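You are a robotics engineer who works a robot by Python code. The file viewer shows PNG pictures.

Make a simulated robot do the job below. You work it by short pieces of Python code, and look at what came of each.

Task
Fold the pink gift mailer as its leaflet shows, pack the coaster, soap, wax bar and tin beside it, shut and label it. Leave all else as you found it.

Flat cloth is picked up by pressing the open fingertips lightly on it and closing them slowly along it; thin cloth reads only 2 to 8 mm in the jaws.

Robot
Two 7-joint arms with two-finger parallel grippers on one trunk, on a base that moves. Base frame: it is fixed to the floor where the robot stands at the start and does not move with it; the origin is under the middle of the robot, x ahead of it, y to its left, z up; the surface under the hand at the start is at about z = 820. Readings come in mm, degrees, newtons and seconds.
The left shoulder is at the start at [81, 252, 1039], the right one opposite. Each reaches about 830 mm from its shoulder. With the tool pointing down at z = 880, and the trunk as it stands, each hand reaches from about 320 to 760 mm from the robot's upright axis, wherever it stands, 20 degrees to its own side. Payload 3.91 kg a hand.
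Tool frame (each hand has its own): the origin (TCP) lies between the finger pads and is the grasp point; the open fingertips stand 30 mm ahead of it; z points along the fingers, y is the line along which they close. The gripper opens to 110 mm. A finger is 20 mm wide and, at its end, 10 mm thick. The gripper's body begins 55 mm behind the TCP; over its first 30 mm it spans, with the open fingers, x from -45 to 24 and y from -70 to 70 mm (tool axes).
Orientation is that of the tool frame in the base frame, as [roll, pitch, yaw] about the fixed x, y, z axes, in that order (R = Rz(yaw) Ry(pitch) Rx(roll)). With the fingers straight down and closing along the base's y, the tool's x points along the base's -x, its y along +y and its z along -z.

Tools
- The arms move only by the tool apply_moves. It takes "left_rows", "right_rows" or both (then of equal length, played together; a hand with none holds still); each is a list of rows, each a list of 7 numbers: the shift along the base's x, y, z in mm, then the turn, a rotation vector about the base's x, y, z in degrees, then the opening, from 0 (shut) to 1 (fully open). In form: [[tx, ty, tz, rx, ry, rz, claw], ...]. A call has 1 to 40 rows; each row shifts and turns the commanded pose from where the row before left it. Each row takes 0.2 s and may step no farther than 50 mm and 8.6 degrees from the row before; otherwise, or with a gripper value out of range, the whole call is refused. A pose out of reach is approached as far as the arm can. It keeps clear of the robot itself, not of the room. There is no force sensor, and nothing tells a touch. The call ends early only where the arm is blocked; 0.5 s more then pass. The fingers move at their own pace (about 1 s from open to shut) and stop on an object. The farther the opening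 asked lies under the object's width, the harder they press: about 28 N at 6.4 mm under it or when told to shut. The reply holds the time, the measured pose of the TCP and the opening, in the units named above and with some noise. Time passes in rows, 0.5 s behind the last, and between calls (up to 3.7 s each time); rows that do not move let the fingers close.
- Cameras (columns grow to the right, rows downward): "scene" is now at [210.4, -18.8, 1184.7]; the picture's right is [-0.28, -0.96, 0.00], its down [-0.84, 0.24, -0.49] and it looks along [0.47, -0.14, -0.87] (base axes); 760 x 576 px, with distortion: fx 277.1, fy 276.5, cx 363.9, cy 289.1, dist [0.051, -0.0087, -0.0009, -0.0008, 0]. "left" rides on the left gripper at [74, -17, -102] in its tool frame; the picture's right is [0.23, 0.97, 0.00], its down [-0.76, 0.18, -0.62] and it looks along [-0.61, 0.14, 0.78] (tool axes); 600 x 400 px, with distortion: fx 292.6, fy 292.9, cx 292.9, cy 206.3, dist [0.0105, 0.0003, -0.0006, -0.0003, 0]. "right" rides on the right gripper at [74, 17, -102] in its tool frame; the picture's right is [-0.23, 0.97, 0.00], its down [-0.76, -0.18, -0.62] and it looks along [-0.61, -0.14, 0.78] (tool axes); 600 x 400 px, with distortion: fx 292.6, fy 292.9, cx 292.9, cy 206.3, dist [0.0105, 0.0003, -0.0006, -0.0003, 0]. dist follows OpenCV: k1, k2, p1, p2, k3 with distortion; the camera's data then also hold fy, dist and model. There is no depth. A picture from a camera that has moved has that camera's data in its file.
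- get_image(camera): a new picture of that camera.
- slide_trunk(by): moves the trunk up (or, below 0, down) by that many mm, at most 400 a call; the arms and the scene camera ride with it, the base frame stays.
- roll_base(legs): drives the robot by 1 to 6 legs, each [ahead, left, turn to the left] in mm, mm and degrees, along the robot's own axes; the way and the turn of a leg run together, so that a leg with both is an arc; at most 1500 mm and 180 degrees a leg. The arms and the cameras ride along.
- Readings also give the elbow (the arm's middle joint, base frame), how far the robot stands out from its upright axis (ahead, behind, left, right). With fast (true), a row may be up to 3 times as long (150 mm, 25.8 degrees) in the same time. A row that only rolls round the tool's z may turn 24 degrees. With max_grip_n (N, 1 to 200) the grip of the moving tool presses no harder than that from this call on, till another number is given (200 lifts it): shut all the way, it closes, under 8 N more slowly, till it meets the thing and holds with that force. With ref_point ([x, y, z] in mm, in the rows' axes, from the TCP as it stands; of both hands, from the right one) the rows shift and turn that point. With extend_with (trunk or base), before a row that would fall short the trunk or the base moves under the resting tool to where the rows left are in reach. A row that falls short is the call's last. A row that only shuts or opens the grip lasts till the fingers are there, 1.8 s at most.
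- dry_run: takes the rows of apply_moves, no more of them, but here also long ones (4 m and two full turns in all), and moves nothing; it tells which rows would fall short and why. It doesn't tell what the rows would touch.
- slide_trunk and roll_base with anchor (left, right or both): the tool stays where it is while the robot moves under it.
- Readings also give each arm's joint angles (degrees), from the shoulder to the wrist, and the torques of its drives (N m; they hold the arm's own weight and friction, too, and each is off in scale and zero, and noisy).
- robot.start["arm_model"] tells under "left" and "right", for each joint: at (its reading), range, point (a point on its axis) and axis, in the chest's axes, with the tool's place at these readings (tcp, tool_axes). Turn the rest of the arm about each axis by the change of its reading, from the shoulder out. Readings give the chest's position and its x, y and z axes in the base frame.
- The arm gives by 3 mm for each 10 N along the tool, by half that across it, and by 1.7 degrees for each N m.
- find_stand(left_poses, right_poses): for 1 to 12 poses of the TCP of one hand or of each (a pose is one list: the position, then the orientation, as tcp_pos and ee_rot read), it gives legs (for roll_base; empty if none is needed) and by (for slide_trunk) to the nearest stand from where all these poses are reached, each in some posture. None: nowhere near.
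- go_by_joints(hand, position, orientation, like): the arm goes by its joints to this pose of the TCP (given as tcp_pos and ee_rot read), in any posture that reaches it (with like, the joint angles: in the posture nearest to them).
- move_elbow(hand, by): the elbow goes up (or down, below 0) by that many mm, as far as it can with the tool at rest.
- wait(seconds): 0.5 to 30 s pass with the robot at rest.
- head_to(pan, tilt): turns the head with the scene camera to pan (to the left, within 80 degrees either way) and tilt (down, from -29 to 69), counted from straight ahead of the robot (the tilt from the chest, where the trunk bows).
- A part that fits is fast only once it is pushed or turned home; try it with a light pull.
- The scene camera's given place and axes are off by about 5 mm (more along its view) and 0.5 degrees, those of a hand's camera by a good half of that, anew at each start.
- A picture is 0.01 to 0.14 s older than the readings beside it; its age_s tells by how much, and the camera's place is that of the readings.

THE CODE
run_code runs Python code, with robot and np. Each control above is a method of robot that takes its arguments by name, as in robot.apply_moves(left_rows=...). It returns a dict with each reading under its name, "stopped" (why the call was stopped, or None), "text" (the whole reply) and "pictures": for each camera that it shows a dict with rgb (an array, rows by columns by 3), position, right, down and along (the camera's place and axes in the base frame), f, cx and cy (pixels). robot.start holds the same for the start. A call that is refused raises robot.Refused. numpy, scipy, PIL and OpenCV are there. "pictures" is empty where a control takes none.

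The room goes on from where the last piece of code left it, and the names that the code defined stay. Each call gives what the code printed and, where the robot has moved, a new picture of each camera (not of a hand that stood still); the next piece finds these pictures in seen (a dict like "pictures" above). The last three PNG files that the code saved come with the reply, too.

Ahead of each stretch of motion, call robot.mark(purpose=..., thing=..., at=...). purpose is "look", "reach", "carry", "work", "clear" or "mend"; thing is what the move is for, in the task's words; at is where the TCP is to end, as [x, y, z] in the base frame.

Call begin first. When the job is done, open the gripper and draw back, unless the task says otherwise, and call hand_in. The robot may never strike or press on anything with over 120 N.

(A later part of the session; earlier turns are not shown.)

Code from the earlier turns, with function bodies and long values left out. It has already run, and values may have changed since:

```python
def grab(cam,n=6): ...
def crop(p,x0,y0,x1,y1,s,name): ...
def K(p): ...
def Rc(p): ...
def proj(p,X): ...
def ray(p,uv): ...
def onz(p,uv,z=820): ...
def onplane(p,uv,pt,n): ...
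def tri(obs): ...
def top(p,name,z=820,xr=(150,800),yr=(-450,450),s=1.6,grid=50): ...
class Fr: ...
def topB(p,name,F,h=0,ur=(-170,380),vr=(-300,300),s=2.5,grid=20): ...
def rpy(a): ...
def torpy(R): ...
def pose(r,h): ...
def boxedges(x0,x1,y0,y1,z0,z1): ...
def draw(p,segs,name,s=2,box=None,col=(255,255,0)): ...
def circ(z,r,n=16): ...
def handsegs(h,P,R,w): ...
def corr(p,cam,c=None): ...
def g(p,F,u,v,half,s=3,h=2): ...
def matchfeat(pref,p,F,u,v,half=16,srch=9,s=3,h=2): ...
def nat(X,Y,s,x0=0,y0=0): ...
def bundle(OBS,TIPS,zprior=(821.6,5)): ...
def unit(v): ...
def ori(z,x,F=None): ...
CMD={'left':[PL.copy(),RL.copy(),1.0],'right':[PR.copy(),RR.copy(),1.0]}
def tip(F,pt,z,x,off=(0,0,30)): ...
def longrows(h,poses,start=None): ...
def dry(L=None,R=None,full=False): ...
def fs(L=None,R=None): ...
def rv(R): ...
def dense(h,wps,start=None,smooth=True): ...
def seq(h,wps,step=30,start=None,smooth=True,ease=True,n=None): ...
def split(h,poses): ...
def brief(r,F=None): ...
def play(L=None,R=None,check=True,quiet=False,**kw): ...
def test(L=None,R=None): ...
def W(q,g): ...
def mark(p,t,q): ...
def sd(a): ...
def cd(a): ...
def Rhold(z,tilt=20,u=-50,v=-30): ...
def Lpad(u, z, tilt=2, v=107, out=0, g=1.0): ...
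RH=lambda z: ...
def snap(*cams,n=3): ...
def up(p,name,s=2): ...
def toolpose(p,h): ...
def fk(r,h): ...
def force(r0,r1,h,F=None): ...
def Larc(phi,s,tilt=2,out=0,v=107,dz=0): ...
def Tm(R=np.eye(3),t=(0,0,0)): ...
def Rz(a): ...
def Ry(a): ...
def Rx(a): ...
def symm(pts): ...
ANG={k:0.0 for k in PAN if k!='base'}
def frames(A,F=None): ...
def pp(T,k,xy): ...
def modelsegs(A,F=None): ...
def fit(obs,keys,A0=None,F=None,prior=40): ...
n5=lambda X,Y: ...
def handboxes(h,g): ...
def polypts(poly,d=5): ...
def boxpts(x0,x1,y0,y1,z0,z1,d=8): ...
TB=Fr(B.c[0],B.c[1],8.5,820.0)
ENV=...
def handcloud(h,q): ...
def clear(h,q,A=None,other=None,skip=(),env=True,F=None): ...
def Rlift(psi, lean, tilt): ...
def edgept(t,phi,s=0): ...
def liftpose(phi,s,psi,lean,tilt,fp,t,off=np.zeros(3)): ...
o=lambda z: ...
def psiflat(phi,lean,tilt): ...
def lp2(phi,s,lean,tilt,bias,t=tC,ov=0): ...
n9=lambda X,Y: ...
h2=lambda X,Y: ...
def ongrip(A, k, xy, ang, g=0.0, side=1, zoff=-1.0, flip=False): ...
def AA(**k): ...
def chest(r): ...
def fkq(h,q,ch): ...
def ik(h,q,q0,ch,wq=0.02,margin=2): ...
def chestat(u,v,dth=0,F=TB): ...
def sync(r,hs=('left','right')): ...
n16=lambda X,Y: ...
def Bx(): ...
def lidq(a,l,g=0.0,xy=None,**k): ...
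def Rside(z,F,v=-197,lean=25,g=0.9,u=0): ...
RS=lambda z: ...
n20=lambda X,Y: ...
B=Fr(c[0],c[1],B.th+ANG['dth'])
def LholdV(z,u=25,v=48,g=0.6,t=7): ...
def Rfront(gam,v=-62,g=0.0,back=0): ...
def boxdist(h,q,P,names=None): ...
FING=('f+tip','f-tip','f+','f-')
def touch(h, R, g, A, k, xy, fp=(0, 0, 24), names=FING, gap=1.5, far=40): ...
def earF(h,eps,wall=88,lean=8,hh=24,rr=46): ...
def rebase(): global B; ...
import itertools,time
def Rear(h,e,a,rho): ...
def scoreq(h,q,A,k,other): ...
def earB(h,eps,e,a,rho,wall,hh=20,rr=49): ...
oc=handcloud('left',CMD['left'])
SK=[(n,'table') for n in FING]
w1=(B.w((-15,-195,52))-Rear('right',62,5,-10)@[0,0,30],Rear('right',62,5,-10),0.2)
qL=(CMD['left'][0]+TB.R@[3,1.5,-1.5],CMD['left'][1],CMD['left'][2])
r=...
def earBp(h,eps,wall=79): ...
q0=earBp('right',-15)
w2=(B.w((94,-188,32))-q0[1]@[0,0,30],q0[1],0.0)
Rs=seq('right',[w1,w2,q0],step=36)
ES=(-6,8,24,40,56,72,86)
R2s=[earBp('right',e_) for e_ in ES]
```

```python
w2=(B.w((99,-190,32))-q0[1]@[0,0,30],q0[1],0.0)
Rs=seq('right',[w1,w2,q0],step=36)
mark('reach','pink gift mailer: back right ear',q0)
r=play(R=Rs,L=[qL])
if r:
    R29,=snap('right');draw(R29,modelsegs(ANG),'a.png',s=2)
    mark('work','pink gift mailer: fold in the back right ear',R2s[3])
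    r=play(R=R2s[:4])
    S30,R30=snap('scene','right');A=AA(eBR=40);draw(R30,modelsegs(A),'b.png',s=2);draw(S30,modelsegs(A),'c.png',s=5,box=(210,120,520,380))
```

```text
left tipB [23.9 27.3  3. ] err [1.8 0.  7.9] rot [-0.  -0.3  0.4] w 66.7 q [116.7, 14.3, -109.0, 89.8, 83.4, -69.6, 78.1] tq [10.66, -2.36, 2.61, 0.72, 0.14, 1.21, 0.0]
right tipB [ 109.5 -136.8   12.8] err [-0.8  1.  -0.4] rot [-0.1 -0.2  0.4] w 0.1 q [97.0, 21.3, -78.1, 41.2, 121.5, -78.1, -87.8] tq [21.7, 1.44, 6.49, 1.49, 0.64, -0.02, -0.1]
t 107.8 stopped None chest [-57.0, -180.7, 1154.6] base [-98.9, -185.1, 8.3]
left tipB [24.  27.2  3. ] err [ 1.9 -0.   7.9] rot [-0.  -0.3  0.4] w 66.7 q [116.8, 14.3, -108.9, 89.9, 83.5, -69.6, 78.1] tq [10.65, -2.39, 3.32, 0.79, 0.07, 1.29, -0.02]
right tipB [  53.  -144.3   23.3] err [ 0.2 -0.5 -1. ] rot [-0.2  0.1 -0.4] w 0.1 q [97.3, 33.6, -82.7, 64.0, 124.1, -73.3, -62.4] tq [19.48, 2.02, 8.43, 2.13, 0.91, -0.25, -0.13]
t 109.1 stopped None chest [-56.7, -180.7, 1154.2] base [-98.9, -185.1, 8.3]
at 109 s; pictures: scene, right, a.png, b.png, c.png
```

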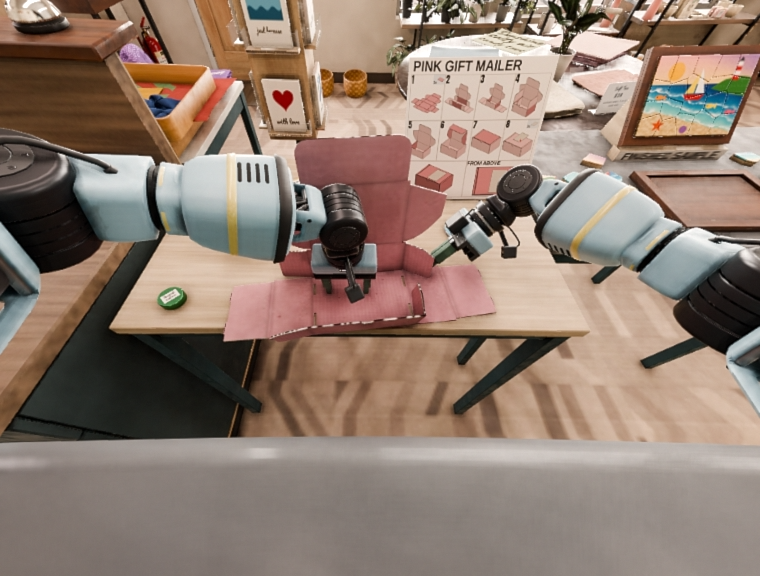

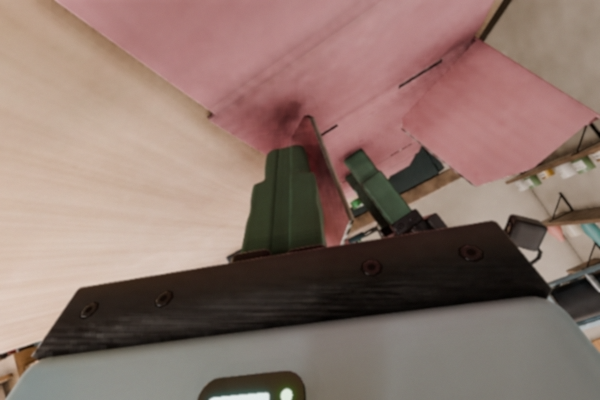

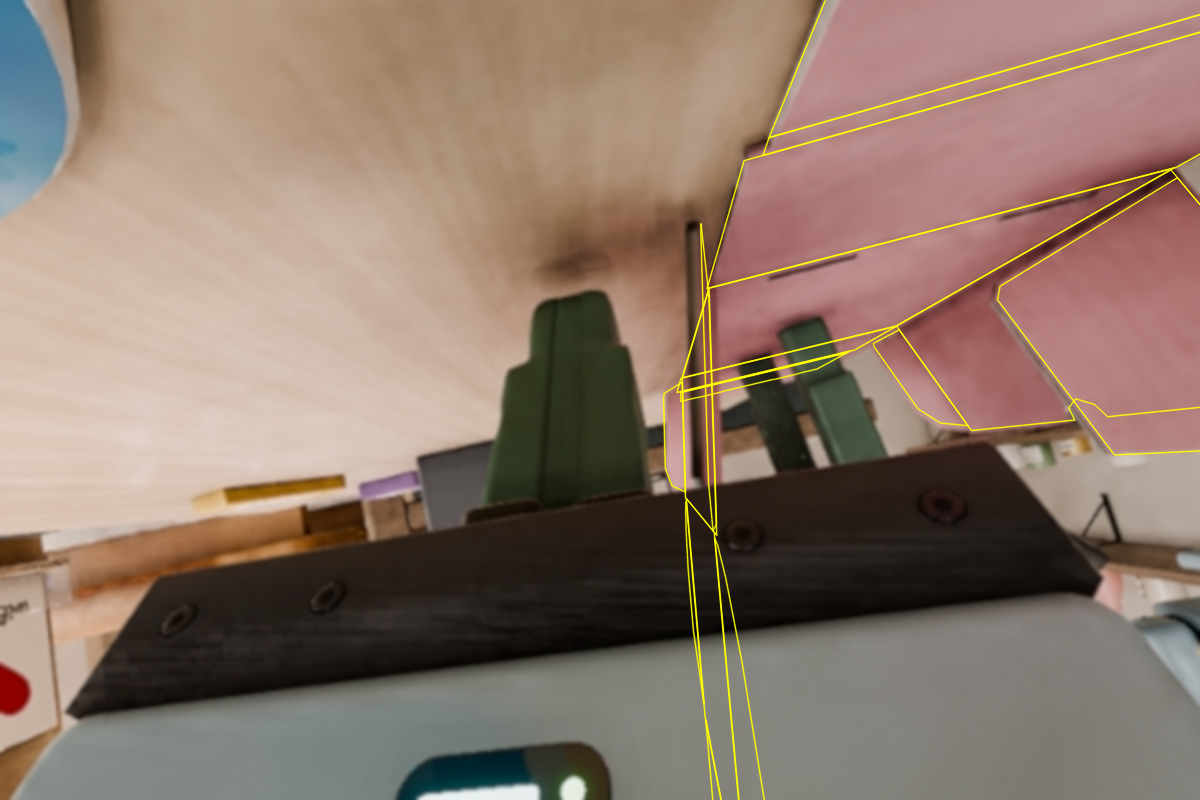

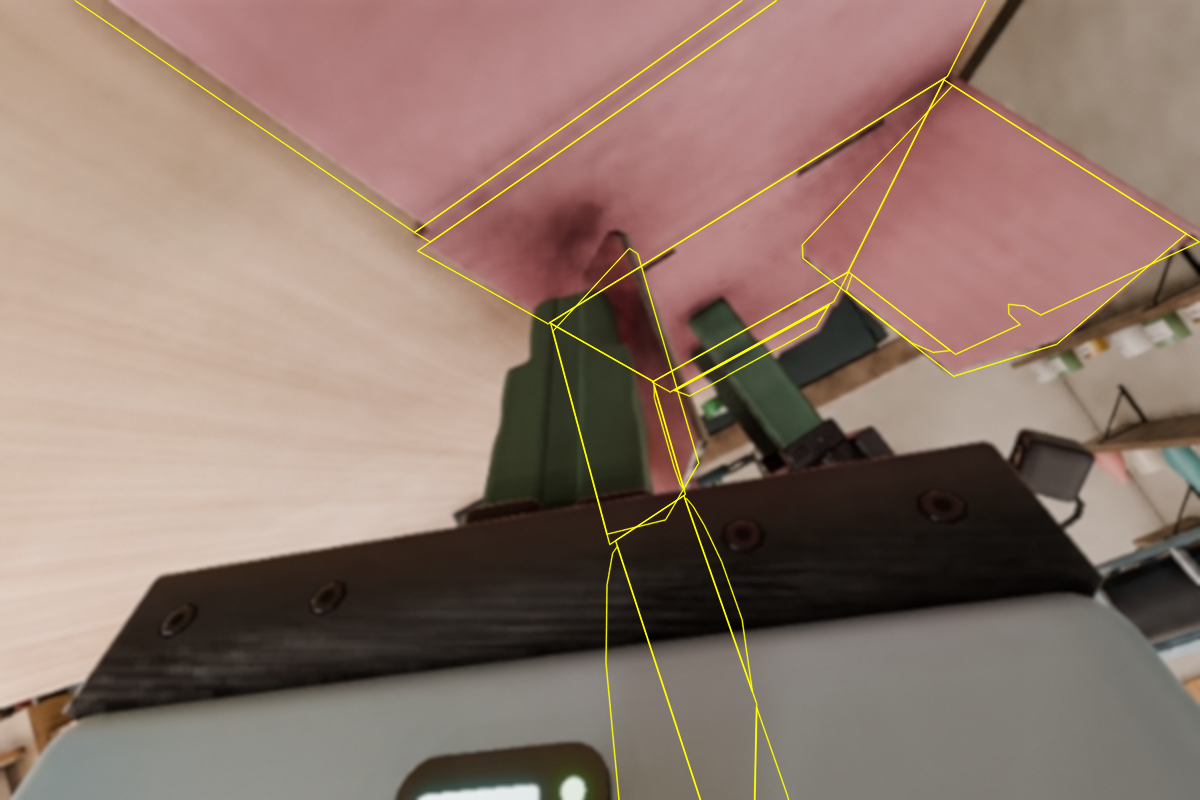

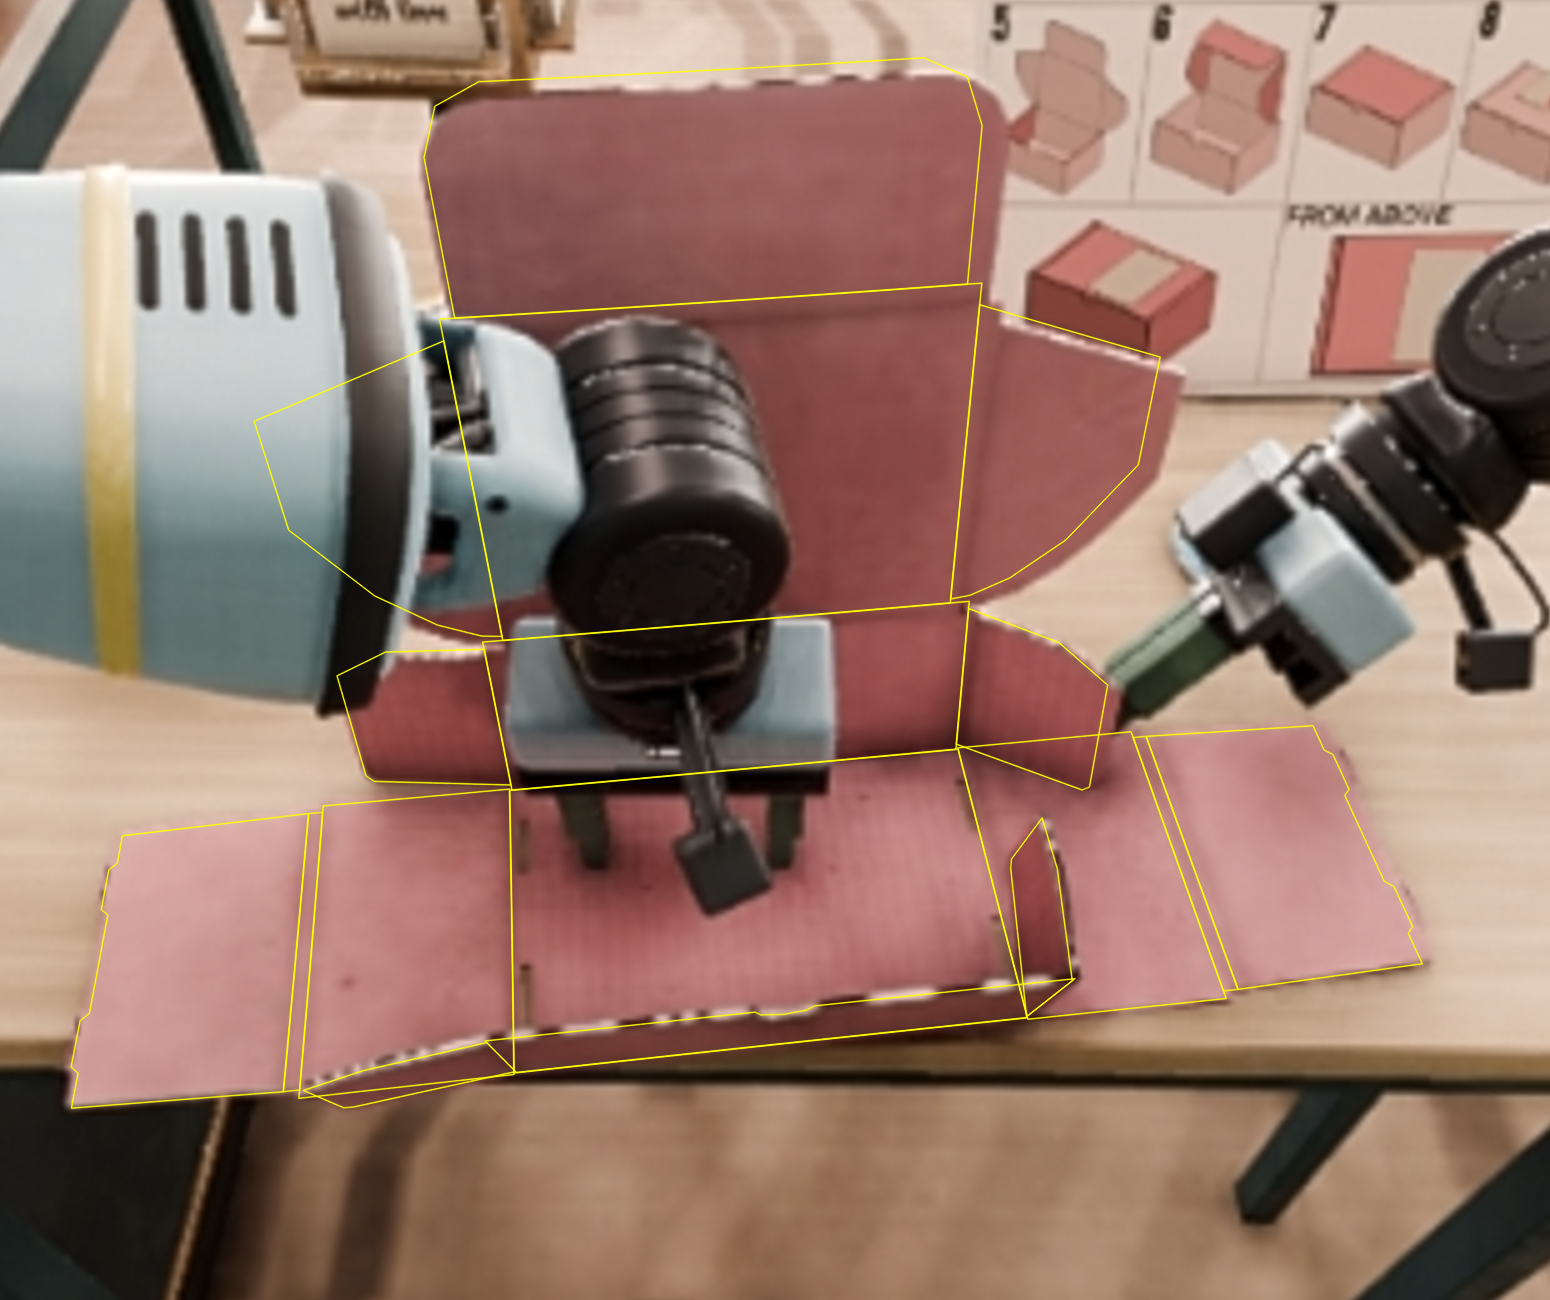

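```python
import inspect
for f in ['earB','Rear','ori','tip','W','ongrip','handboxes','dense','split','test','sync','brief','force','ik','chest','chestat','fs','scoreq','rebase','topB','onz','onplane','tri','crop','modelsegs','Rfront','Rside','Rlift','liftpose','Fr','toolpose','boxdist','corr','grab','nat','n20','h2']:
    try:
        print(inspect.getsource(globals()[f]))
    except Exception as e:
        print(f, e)
print(SK,FING)
ps,pl,pr=snap('scene','left','right')
crop(ps,180,120,560,420,3,'s.png')
up(pl,2,'l.png') if False else None
```

```text
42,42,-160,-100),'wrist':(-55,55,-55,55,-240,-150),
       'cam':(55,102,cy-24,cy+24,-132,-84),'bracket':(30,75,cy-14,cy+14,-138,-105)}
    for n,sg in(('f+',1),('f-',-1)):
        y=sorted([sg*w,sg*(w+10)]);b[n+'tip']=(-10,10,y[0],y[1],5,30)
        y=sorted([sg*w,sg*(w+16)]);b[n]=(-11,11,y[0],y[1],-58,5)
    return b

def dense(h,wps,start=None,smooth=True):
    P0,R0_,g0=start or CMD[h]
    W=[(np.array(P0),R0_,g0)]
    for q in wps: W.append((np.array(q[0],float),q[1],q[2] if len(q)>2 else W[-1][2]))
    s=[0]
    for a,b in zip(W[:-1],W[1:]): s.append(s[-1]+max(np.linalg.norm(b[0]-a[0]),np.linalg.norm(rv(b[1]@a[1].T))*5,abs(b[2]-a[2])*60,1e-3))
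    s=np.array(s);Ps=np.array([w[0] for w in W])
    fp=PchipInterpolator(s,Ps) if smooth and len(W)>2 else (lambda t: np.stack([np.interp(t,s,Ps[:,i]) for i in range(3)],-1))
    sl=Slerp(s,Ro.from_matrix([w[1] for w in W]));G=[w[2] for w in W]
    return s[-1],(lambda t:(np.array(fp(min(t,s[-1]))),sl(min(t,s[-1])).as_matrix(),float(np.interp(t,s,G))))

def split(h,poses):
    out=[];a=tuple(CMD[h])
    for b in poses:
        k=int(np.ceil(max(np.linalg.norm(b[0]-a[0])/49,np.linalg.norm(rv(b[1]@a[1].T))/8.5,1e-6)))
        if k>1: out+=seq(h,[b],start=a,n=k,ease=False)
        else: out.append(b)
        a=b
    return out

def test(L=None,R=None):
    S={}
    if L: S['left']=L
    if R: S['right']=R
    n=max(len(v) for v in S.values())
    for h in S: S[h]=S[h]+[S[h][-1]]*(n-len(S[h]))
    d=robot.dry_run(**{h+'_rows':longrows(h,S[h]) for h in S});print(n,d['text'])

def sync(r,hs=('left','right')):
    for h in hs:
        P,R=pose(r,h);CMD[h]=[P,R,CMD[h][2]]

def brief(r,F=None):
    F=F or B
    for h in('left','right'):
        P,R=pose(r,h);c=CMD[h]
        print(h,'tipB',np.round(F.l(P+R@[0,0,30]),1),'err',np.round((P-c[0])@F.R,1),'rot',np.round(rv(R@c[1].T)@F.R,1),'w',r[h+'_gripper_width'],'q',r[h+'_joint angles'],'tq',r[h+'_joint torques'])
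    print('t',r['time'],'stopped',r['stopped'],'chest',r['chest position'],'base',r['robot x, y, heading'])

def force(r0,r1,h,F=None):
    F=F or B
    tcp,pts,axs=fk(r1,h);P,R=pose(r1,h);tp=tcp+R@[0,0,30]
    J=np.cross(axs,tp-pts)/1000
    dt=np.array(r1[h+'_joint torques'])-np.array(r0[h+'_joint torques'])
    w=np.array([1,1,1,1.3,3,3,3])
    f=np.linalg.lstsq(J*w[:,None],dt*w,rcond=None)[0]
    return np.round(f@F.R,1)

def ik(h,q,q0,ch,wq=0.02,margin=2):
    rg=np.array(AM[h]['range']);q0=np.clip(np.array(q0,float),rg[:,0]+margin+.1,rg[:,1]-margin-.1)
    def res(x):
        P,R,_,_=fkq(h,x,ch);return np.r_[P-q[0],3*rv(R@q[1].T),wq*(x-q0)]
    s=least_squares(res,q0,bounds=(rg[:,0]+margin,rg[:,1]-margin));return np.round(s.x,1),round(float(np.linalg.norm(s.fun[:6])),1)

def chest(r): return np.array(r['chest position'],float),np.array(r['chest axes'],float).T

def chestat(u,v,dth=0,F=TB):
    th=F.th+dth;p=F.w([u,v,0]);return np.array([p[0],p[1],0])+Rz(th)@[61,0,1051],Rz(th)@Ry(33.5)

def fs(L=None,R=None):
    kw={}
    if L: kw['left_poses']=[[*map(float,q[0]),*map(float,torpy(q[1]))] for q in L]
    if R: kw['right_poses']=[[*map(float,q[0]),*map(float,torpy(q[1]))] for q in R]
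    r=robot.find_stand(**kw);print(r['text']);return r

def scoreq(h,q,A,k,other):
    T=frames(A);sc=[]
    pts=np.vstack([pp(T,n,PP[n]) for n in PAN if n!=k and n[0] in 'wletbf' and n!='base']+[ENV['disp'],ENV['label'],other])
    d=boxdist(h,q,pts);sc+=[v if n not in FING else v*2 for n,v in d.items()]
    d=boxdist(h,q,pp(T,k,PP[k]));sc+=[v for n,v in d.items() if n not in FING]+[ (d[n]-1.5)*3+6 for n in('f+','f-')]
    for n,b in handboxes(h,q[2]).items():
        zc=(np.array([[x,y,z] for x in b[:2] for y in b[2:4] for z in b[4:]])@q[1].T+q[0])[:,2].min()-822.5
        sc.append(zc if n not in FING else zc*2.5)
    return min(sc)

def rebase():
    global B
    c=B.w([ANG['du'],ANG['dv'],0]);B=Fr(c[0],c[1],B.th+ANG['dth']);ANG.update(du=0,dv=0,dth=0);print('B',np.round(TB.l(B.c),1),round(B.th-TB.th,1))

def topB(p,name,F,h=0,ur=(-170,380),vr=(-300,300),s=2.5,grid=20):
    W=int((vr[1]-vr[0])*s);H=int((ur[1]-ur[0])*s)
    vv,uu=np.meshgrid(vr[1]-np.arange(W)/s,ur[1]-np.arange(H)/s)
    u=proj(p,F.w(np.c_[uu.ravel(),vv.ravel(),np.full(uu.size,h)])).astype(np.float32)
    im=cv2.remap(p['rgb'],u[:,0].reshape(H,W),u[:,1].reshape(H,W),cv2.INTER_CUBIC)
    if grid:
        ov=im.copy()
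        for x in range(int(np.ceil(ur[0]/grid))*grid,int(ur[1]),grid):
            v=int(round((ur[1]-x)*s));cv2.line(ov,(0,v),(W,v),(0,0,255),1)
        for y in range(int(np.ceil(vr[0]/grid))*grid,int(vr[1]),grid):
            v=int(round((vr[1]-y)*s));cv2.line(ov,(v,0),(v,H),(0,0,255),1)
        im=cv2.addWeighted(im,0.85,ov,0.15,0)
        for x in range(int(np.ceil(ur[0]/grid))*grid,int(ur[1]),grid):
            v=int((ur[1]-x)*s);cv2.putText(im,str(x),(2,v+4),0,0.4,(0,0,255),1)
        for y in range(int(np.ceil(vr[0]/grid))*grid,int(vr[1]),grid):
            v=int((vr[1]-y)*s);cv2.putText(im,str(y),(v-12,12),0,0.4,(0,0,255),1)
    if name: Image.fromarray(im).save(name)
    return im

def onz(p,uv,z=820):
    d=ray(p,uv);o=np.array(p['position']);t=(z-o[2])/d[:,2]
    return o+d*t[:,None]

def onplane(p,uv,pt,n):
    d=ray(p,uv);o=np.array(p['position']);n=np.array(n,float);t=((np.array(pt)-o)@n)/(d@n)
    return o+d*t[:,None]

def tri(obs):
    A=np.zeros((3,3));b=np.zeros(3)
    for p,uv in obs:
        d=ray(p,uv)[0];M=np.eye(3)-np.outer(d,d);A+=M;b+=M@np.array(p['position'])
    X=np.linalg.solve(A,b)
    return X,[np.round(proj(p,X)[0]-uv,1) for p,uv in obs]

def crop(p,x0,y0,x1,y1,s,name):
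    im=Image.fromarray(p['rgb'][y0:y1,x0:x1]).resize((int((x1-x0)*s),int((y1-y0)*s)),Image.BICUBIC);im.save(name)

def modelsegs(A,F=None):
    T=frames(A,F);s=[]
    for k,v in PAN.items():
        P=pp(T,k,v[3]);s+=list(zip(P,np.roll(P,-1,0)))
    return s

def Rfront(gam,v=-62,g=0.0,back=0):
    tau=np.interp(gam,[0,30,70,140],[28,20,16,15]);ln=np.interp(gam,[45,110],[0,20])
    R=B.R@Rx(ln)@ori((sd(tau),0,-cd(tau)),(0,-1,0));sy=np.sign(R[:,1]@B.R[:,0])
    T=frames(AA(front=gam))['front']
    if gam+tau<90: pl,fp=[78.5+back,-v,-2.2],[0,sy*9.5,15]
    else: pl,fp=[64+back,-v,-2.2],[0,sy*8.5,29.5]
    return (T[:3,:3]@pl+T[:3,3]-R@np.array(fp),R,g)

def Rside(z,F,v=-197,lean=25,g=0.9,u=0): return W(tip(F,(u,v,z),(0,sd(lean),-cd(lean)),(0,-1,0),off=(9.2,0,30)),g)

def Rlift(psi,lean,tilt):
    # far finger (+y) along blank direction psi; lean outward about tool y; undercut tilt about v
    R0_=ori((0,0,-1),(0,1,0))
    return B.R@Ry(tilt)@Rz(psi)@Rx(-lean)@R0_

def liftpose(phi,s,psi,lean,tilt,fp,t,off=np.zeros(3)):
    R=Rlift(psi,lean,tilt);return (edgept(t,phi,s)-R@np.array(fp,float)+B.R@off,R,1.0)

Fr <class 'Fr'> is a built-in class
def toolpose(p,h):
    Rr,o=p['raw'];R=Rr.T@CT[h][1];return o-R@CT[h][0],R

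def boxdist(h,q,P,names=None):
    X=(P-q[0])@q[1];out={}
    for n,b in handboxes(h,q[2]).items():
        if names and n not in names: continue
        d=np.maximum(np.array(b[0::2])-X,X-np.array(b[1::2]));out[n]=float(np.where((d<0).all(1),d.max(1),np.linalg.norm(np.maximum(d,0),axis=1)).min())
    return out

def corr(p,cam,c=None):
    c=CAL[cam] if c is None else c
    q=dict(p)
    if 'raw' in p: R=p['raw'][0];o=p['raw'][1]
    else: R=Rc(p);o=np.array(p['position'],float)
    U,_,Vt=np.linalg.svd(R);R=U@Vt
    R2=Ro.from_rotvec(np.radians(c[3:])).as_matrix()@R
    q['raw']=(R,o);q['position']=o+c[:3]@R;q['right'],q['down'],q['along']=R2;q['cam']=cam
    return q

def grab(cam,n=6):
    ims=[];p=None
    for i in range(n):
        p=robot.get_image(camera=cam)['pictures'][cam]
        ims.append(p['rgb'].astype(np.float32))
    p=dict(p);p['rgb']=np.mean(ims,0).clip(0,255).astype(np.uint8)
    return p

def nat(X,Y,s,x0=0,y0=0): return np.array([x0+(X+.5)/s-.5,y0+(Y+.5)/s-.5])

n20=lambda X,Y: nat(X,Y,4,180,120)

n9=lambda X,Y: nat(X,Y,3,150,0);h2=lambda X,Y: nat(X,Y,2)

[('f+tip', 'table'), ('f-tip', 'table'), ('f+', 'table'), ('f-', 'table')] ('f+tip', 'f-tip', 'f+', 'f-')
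at 109 s; pictures: s.png
```

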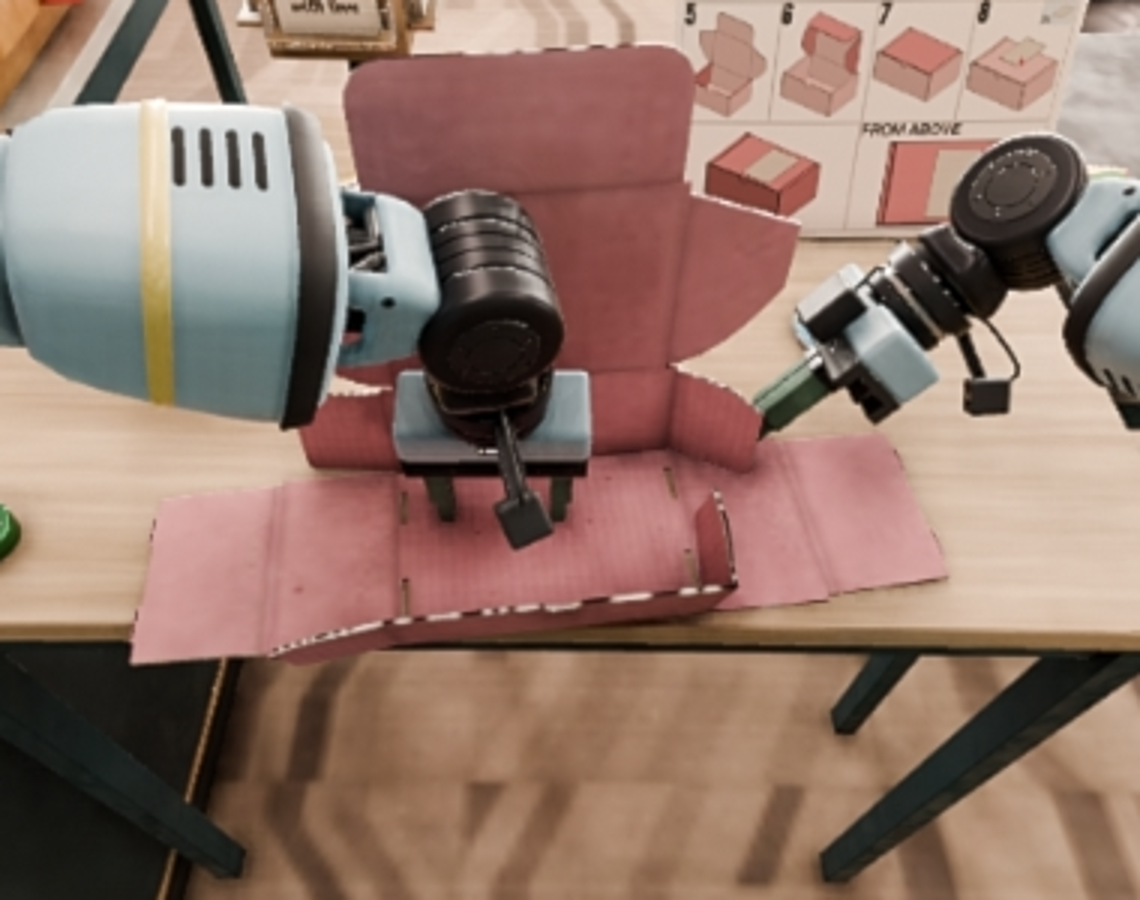

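```python
wp=[earBp('right',e) for e in (56,72,86,100,115,130,142,152)]
for e,q in zip((56,72,86,100,115,130,142,152),wp):
    print(e,np.round(B.l(q[0]+q[1]@[0,0,30]),1),clear('right',q,AA(back=80,eBR=e),other=CMD['left'],skip=SK)[:4])
mark('work','back-right ear of the mailer',wp[-1])
r=play(R=seq('right',wp,step=18))
ps,pl,pr=snap('scene','left','right')
crop(ps,180,120,560,420,3,'s.png')
```

```text
56 [  40.7 -135.5   26.8] [(1.3, 'f+tip', 'eBR'), (7.8, 'f-tip', 'eBR'), (9.4, 'f+', 'eBR'), (15.6, 'f-tip', 'oR')]
72 [  31.7 -124.4   28.6] [(1.7, 'f+tip', 'eBR'), (6.3, 'f-tip', 'eBR'), (11.7, 'f+', 'eBR'), (17.3, 'f-tip', 'oR')]
86 [  26.7 -113.3   29.6] [(1.7, 'f+tip', 'eBR'), (5.3, 'f-tip', 'eBR'), (14.0, 'f+', 'eBR'), (18.1, 'f-tip', 'oR')]
100 [  24.4 -101.4   30.1] [(0.8, 'f+tip', 'eBR'), (4.8, 'f-tip', 'eBR'), (16.4, 'f+', 'eBR'), (18.7, 'f-tip', 'oR')]
115 [ 25.8 -86.6  29.8] [(0.7, 'f+tip', 'eBR'), (2.3, 'f-tip', 'eBR'), (16.5, 'f+', 'eBR'), (18.3, 'f-tip', 'base')]
130 [ 30.2 -74.3  29. ] [(1.3, 'f-tip', 'eBR'), (1.6, 'f+tip', 'eBR'), (17.2, 'f-tip', 'base'), (18.0, 'f+', 'eBR')]
142 [ 35.7 -65.8  27.9] [(1.3, 'f-tip', 'eBR'), (1.7, 'f+tip', 'eBR'), (15.9, 'f-', 'eBR'), (16.2, 'f-tip', 'base')]
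152 [ 41.4 -59.6  26.8] [(1.1, 'f-tip', 'eBR'), (2.6, 'f+tip', 'eBR'), (13.1, 'f-', 'eBR'), (15.1, 'f-tip', 'base')]
left tipB [24.  27.2  3. ] err [ 1.8 -0.1  7.9] rot [-0.  -0.3  0.4] w 66.9 q [116.9, 14.3, -108.9, 90.0, 83.5, -69.7, 78.1] tq [10.33, -1.94, 3.57, 0.63, 0.09, 1.26, 0.04]
right tipB [ 42.4 -60.1  26.4] err [ 0.9 -0.4 -0.4] rot [-0.2 -0.4 -0. ] w 0.1 q [102.9, 39.0, -96.2, 93.7, 106.2, -35.7, 6.0] tq [18.11, 0.78, 9.8, 1.22, 0.28, 0.71, -0.12]
t 112.5 stopped None chest [-54.9, -180.2, 1153.4] base [-98.9, -185.1, 8.3]
at 113 s; pictures: scene, right, s.png
```

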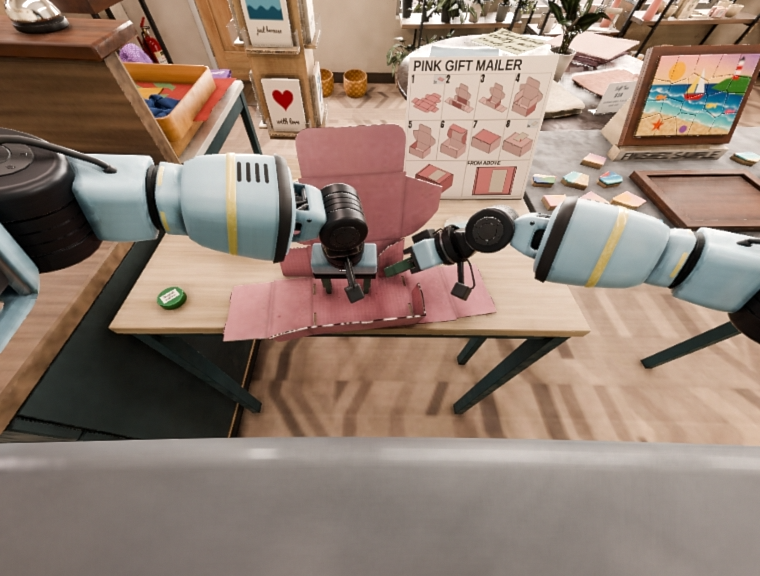

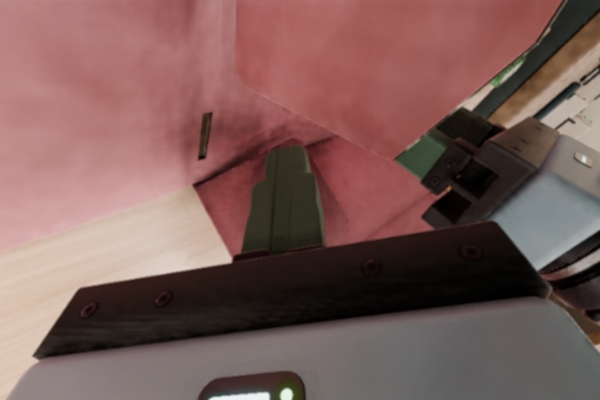

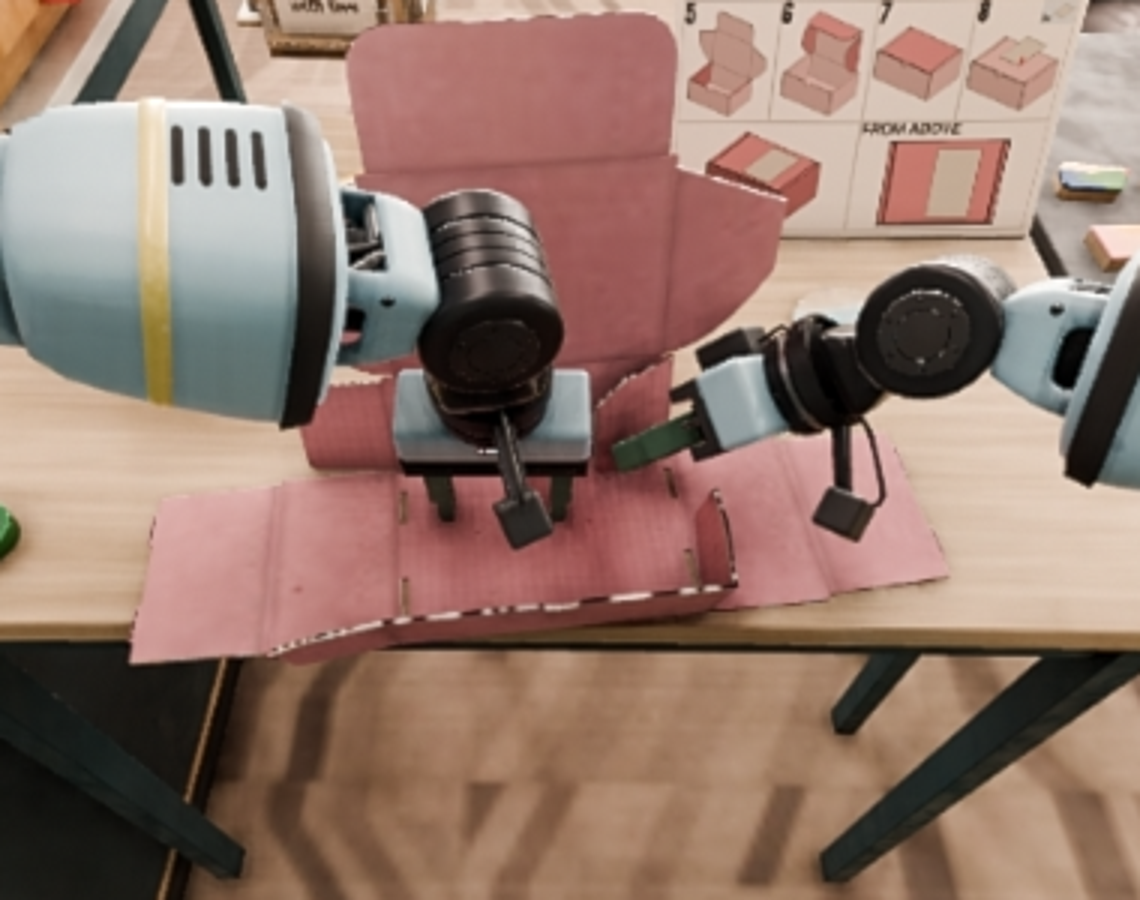

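```python
n3=lambda X,Y: nat(X,Y,3,180,120)
obs=[(ps,'wR',(69,101),n3(786,198)),(ps,'wR',(69,57.5),n3(778,263)),(ps,'back',(78.5,-100),n3(672,355)),(ps,'lid',(133,-92),n3(680,155)),(ps,'eBR',(64,60),n3(597,408))]
A=fit(obs,['back','lid','eBR'],AA(eBR=150))
draw(ps,modelsegs(A),'s.png',4,(200,110,520,360))
draw(pr,modelsegs(A),'r.png',2)
```

```text
{'back': 73.7, 'lid': 2.2, 'eBR': 151.1} res [[-2.6, 1.6], [-3.5, 2.3], [-0.9, 0.1], [-2.8, 0.6], [-0.1, 0.2]]
at 113 s; pictures: s.png, r.png
```

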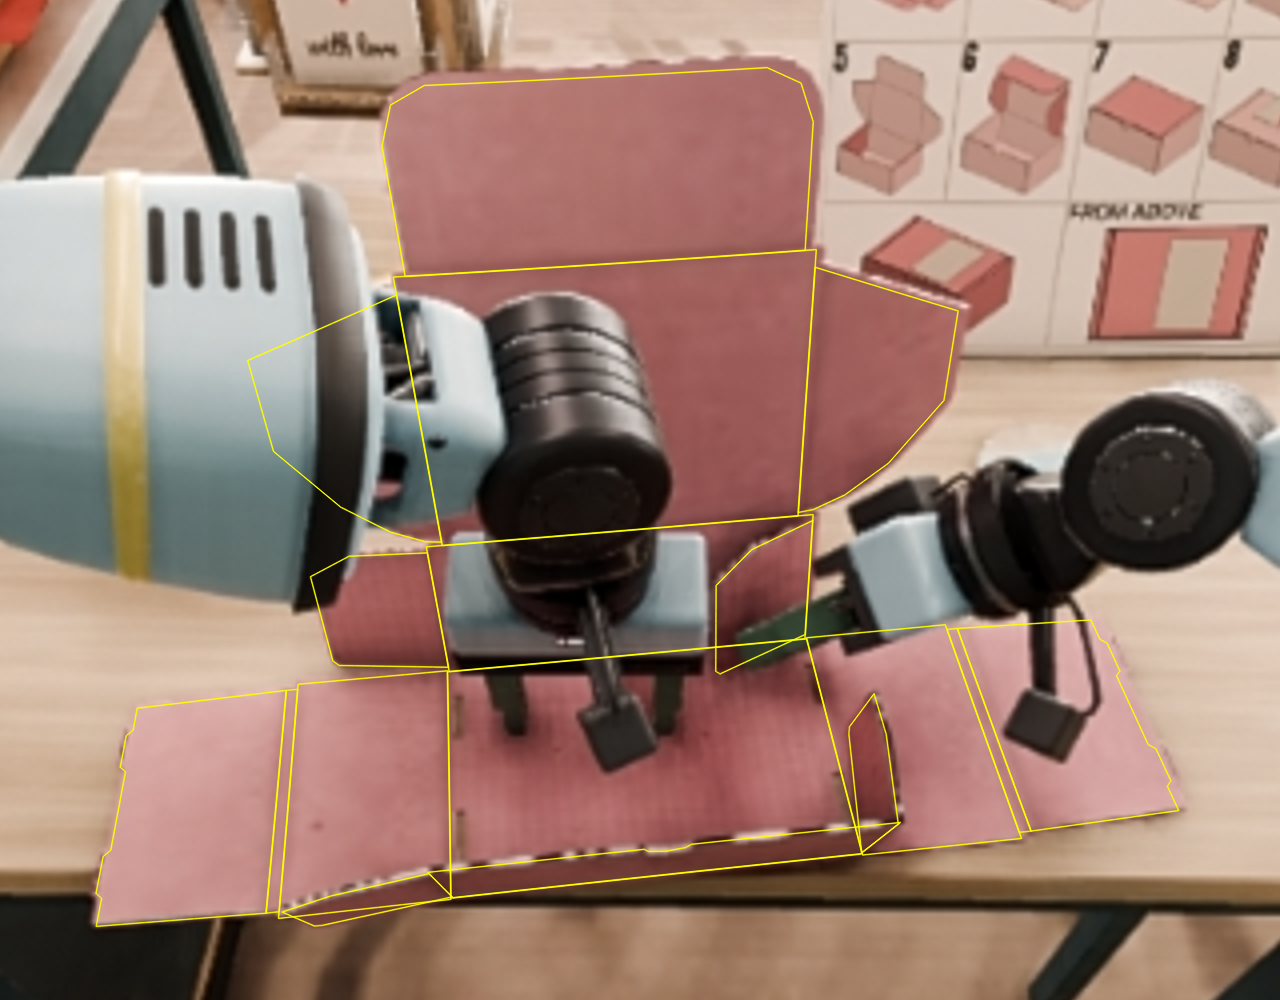

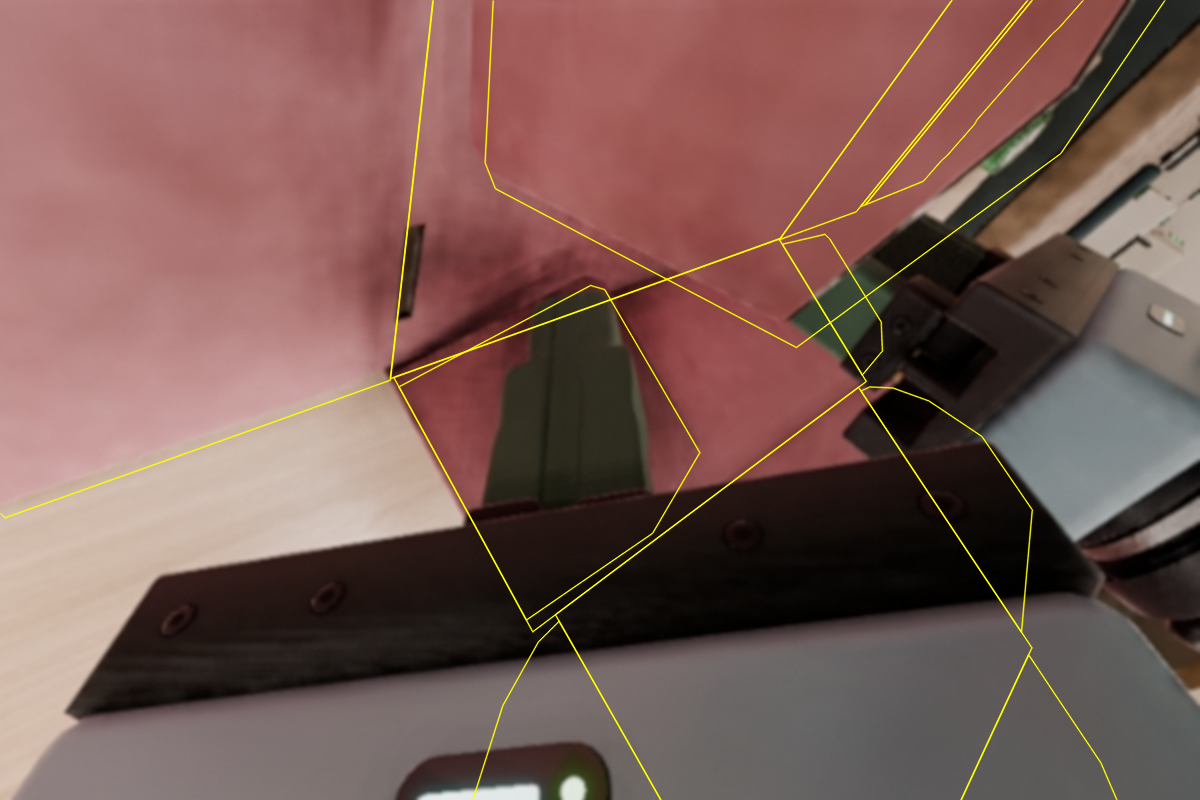

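```python
def Hold(h,z,u=0,v=55,lean=5,g=0.8,F=None):
    s=-1 if h=='right' else 1;F=F or B
    return W(tip(F,(u,s*v,z),(0,-s*sd(lean),-cd(lean)),(0,s,0),off=(9.2,0,30)),g)
def pathclear(h,poses,A,others=None,skip=SK,k=2):
    out=[]
    for i,q in enumerate(poses):
        o=None if others is None else others[min(i,len(others)-1)]
        Ai=A[i] if isinstance(A,list) else A
        c=clear(h,q,Ai,other=o,skip=skip)[:k];print(i,np.round(B.l(q[0]+q[1]@[0,0,30])),round(q[2],2),c)
def tipq(h,pt,R,g=0.0): return (B.w(pt)-R@np.array([0,0,30.]),R,g)
A1=AA(back=75,eBR=85)
ret=[earB('right',e,44,a,rho,76,hh=19)[0] for e,a,rho in((135,13,-43),(115,11,-38),(95,8,-33))]
Rw=ret+[tipq('right',(18,-124,40),Rear('right',48,8,-28)),tipq('right',(6,-122,85),Rear('right',60,6,-16),0.05),tipq('right',(0,-85,106),Rear('right',75,0,-6),0.35),Hold('right',75,g=0.7),Hold('right',25),Hold('right',2),Hold('right',-5.5)]
SR=seq('right',Rw,step=26)
q0L=earB('left',-24,44,-5,-5,75,hh=26)[0];print(np.round(B.l(q0L[0]+q0L[1]@[0,0,30])))
print(clear('left',q0L,A1,skip=SK)[:6])
for e in(-10,0,15,40,70,100,130,152):
    q=earBp('left',e,80);print(e,np.round(B.l(q[0]+q[1]@[0,0,30])),clear('left',q,AA(back=80,eBL=e),other=Hold('right',3),skip=SK+['f+tip','f-tip'])[:4])
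print(len(SR))
pathclear('right',SR,A1,[CMD['left']])
```

```text
[124. 128.  11.]
[(-13.2, 'body', 'label'), (-12.2, 'body', 'disp'), (-9.6, 'rail', 'disp'), (-6.3, 'neck', 'label'), (0.6, 'rail', 'label'), (11.9, 'wrist', 'disp')]
-10 [103. 141.  15.] [(-9.8, 'body', 'label'), (-8.6, 'rail', 'label'), (-1.5, 'neck', 'label'), (1.5, 'f-', 'eBL')]
0 [ 91. 146.  17.] [(-10.2, 'rail', 'label'), (-8.5, 'body', 'label'), (1.5, 'f-', 'eBL'), (8.6, 'neck', 'label')]
15 [ 73. 148.  20.] [(-6.6, 'rail', 'label'), (-3.2, 'body', 'label'), (1.5, 'f-', 'eBL'), (16.5, 'f+', 'eBL')]
40 [ 52. 144.  24.] [(6.8, 'f-', 'eBL'), (15.5, 'rail', 'label'), (17.6, 'body', 'label'), (20.2, 'f+', 'eBL')]
70 [ 32. 127.  28.] [(11.9, 'f-', 'eBL'), (22.5, 'f+', 'eBL'), (30.7, 'plug', 'wL'), (30.9, 'f+', 'oL')]
100 [ 24. 101.  29.] [(16.4, 'f-', 'eBL'), (22.5, 'f+', 'eBL'), (32.0, 'f+', 'oL'), (33.2, 'plug', 'wL')]
130 [30. 74. 28.] [(16.7, 'cam', 'eFL'), (18.4, 'f-', 'eBL'), (18.7, 'f+', 'eBL'), (23.3, 'plug', 'wL')]
152 [40. 60. 27.] [(7.5, 'cam', 'eFL'), (14.8, 'f+', 'eBL'), (18.0, 'f-', 'eBL'), (19.6, 'plug', 'wL')]
21
0 [ 39. -62.  27.] 0.0 [(-7.7, 'f-', 'eBR'), (-4.2, 'f+', 'eBR')]
1 [ 34. -68.  27.] 0.0 [(-6.8, 'f-', 'eBR'), (-6.6, 'f+', 'eBR')]
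2 [ 29. -80.  29.] 0.0 [(-7.0, 'f+', 'eBR'), (-4.9, 'f-', 'eBR')]
3 [ 26. -93.  29.] 0.0 [(-4.7, 'f+', 'eBR'), (-4.6, 'f-tip', 'eBR')]
4 [  26. -106.   29.] 0.0 [(-3.4, 'f+tip', 'eBR'), (0.3, 'f-tip', 'eBR')]
5 [  20. -122.   36.] 0.0 [(6.0, 'f+tip', 'eBR'), (11.6, 'f-tip', 'eBR')]
6 [  16. -124.   47.] 0.01 [(9.2, 'f+tip', 'eBR'), (13.1, 'f-tip', 'eBR')]
7 [  13. -124.   61.] 0.02 [(11.7, 'f+tip', 'eBR'), (12.1, 'f-tip', 'eBR')]
8 [   9. -123.   74.] 0.04 [(13.3, 'f-tip', 'eBR'), (15.3, 'f+tip', 'eBR')]
9 [   6. -122.   85.] 0.05 [(17.3, 'f-tip', 'eBR'), (22.4, 'f+tip', 'eBR')]
10 [   3. -119.   92.] 0.11 [(20.4, 'f-tip', 'eBR'), (23.6, 'f+tip', 'eFR')]
11 [   2. -112.   98.] 0.18 [(22.0, 'f+tip', 'eFR'), (22.9, 'f-tip', 'eBR')]
12 [   1. -102.  103.] 0.25 [(22.7, 'f+tip', 'eFR'), (24.0, 'f-tip', 'eBR')]
13 [  0. -90. 106.] 0.32 [(24.6, 'f-tip', 'eBR'), (25.7, 'f+tip', 'eFR')]
14 [ -0. -76. 103.] 0.43 [(26.7, 'f-tip', 'other'), (27.0, 'f-tip', 'eBR')]
15 [ -0. -54.  90.] 0.58 [(-2.4, 'plug', 'other'), (3.4, 'neck', 'other')]
16 [ -0. -46.  73.] 0.71 [(-14.9, 'wrist', 'other'), (-11.9, 'neck', 'other')]
17 [ -0. -46.  49.] 0.76 [(-19.9, 'wrist', 'other'), (-11.8, 'neck', 'other')]
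18 [ -0. -46.  22.] 0.8 [(-20.6, 'wrist', 'other'), (-11.6, 'neck', 'other')]
19 [ -0. -46.   4.] 0.8 [(-20.9, 'wrist', 'other'), (-10.8, 'body', 'other')]
20 [ -0. -46.  -5.] 0.8 [(-20.3, 'wrist', 'other'), (-11.1, 'body', 'other')]
at 113 s; pictures: none, as the robot has not moved
```

```python
def earBL(eps,wall=None,hh=None,rr=None,gap=1.5):
    if wall is None: wall=np.interp(eps,[-10,30,70,152],[75,82,85,84])
    if hh is None: hh=np.interp(eps,[-10,70,100,152],[26,28,25,15])
    if rr is None: rr=np.interp(eps,[-10,40,70],[42,46,49])
    a=np.interp(eps,[-10,15,40,70,100,130,152],[-8,-10,-10,-2,6,10,14]);rho=np.interp(eps,[-10,40,100,140],[-12,-20,-30,-36])
    g=np.interp(eps,[-10,15,40,70,100,125],[0.95,0.75,0.52,0.35,0.2,0.0])
    A=AA(back=wall,eBL=eps);R=Rear('left',44,a,rho)
    q=touch('left',R,g,A,'eBL',(rr,-hh),fp=(0,55*g+3,26),names=('f+tip','f+') if eps<100 else FING,far=25,gap=gap)
    return q,A
ES=(-10,0,15,28,40,55,70,85,100,115,130,142,152)
for e in ES:
    q,A=earBL(e);print(e,np.round(B.l(q[0]+q[1]@[0,55*q[2]+5,30])),round(q[2],2),clear('left',q,A,other=Hold('right',3),skip=SK)[:5])
```

```text
-10 [ 97. 136.  19.] 0.95 [(1.5, 'f+', 'eBL'), (4.9, 'f+tip', 'eBL'), (23.1, 'f+tip', 'oL'), (26.3, 'f-tip', 'oL'), (29.7, 'plug', 'wL')]
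0 [ 84. 140.  22.] 0.87 [(1.5, 'f+', 'eBL'), (2.7, 'f+tip', 'eBL'), (16.5, 'f+tip', 'oL'), (31.0, 'f-tip', 'oL'), (32.9, 'f+', 'oL')]
15 [ 70. 141.  26.] 0.75 [(1.5, 'f+tip', 'eBL'), (5.5, 'f+', 'eBL'), (16.5, 'f+tip', 'oL'), (31.4, 'plug', 'wL'), (33.4, 'f+', 'oL')]
28 [ 61. 141.  27.] 0.63 [(1.5, 'f+tip', 'eBL'), (10.0, 'f+', 'eBL'), (17.6, 'f+tip', 'oL'), (28.0, 'plug', 'wL'), (33.0, 'f+', 'oL')]
40 [ 50. 137.  28.] 0.52 [(1.5, 'f+tip', 'eBL'), (11.6, 'f+', 'eBL'), (18.8, 'f+tip', 'oL'), (26.4, 'plug', 'wL'), (34.0, 'f+', 'oL')]
55 [ 41. 133.  29.] 0.44 [(1.5, 'f+tip', 'eBL'), (15.8, 'f+', 'eBL'), (19.8, 'f+tip', 'oL'), (27.4, 'f-', 'eBL'), (27.7, 'f-tip', 'eBL')]
70 [ 31. 123.  30.] 0.35 [(1.5, 'f+tip', 'eBL'), (16.4, 'f+', 'eBL'), (18.7, 'f-', 'eBL'), (18.9, 'f-tip', 'eBL'), (20.4, 'f+tip', 'oL')]
85 [ 26. 112.  29.] 0.28 [(1.5, 'f+tip', 'eBL'), (11.0, 'f-tip', 'eBL'), (12.6, 'f-', 'eBL'), (17.6, 'f+', 'eBL'), (19.4, 'f+tip', 'oL')]
100 [24. 99. 28.] 0.2 [(1.5, 'f+tip', 'eBL'), (4.1, 'f-tip', 'eBL'), (12.0, 'f-', 'eBL'), (17.5, 'f+', 'eBL'), (18.1, 'f+tip', 'oL')]
115 [24. 89. 25.] 0.08 [(1.5, 'f-tip', 'eBL'), (2.7, 'f+tip', 'eBL'), (15.3, 'f+tip', 'base'), (16.0, 'f+tip', 'oL'), (17.6, 'f-', 'eBL')]
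130 [28. 76. 22.] 0.0 [(1.5, 'f+tip', 'eBL'), (2.7, 'f-tip', 'eBL'), (12.4, 'f+tip', 'base'), (16.2, 'f-tip', 'base'), (16.4, 'f+', 'eBL')]
142 [34. 67. 19.] 0.0 [(1.5, 'f+tip', 'eBL'), (2.8, 'f-tip', 'eBL'), (8.5, 'cam', 'eFL'), (9.8, 'f+tip', 'base'), (13.4, 'f+', 'eBL')]
152 [39. 61. 16.] 0.0 [(1.5, 'f+tip', 'eBL'), (5.2, 'f-tip', 'eBL'), (7.4, 'f+tip', 'base'), (8.7, 'cam', 'eFL'), (11.2, 'f-tip', 'base')]
at 113 s; pictures: none, as the robot has not moved
```

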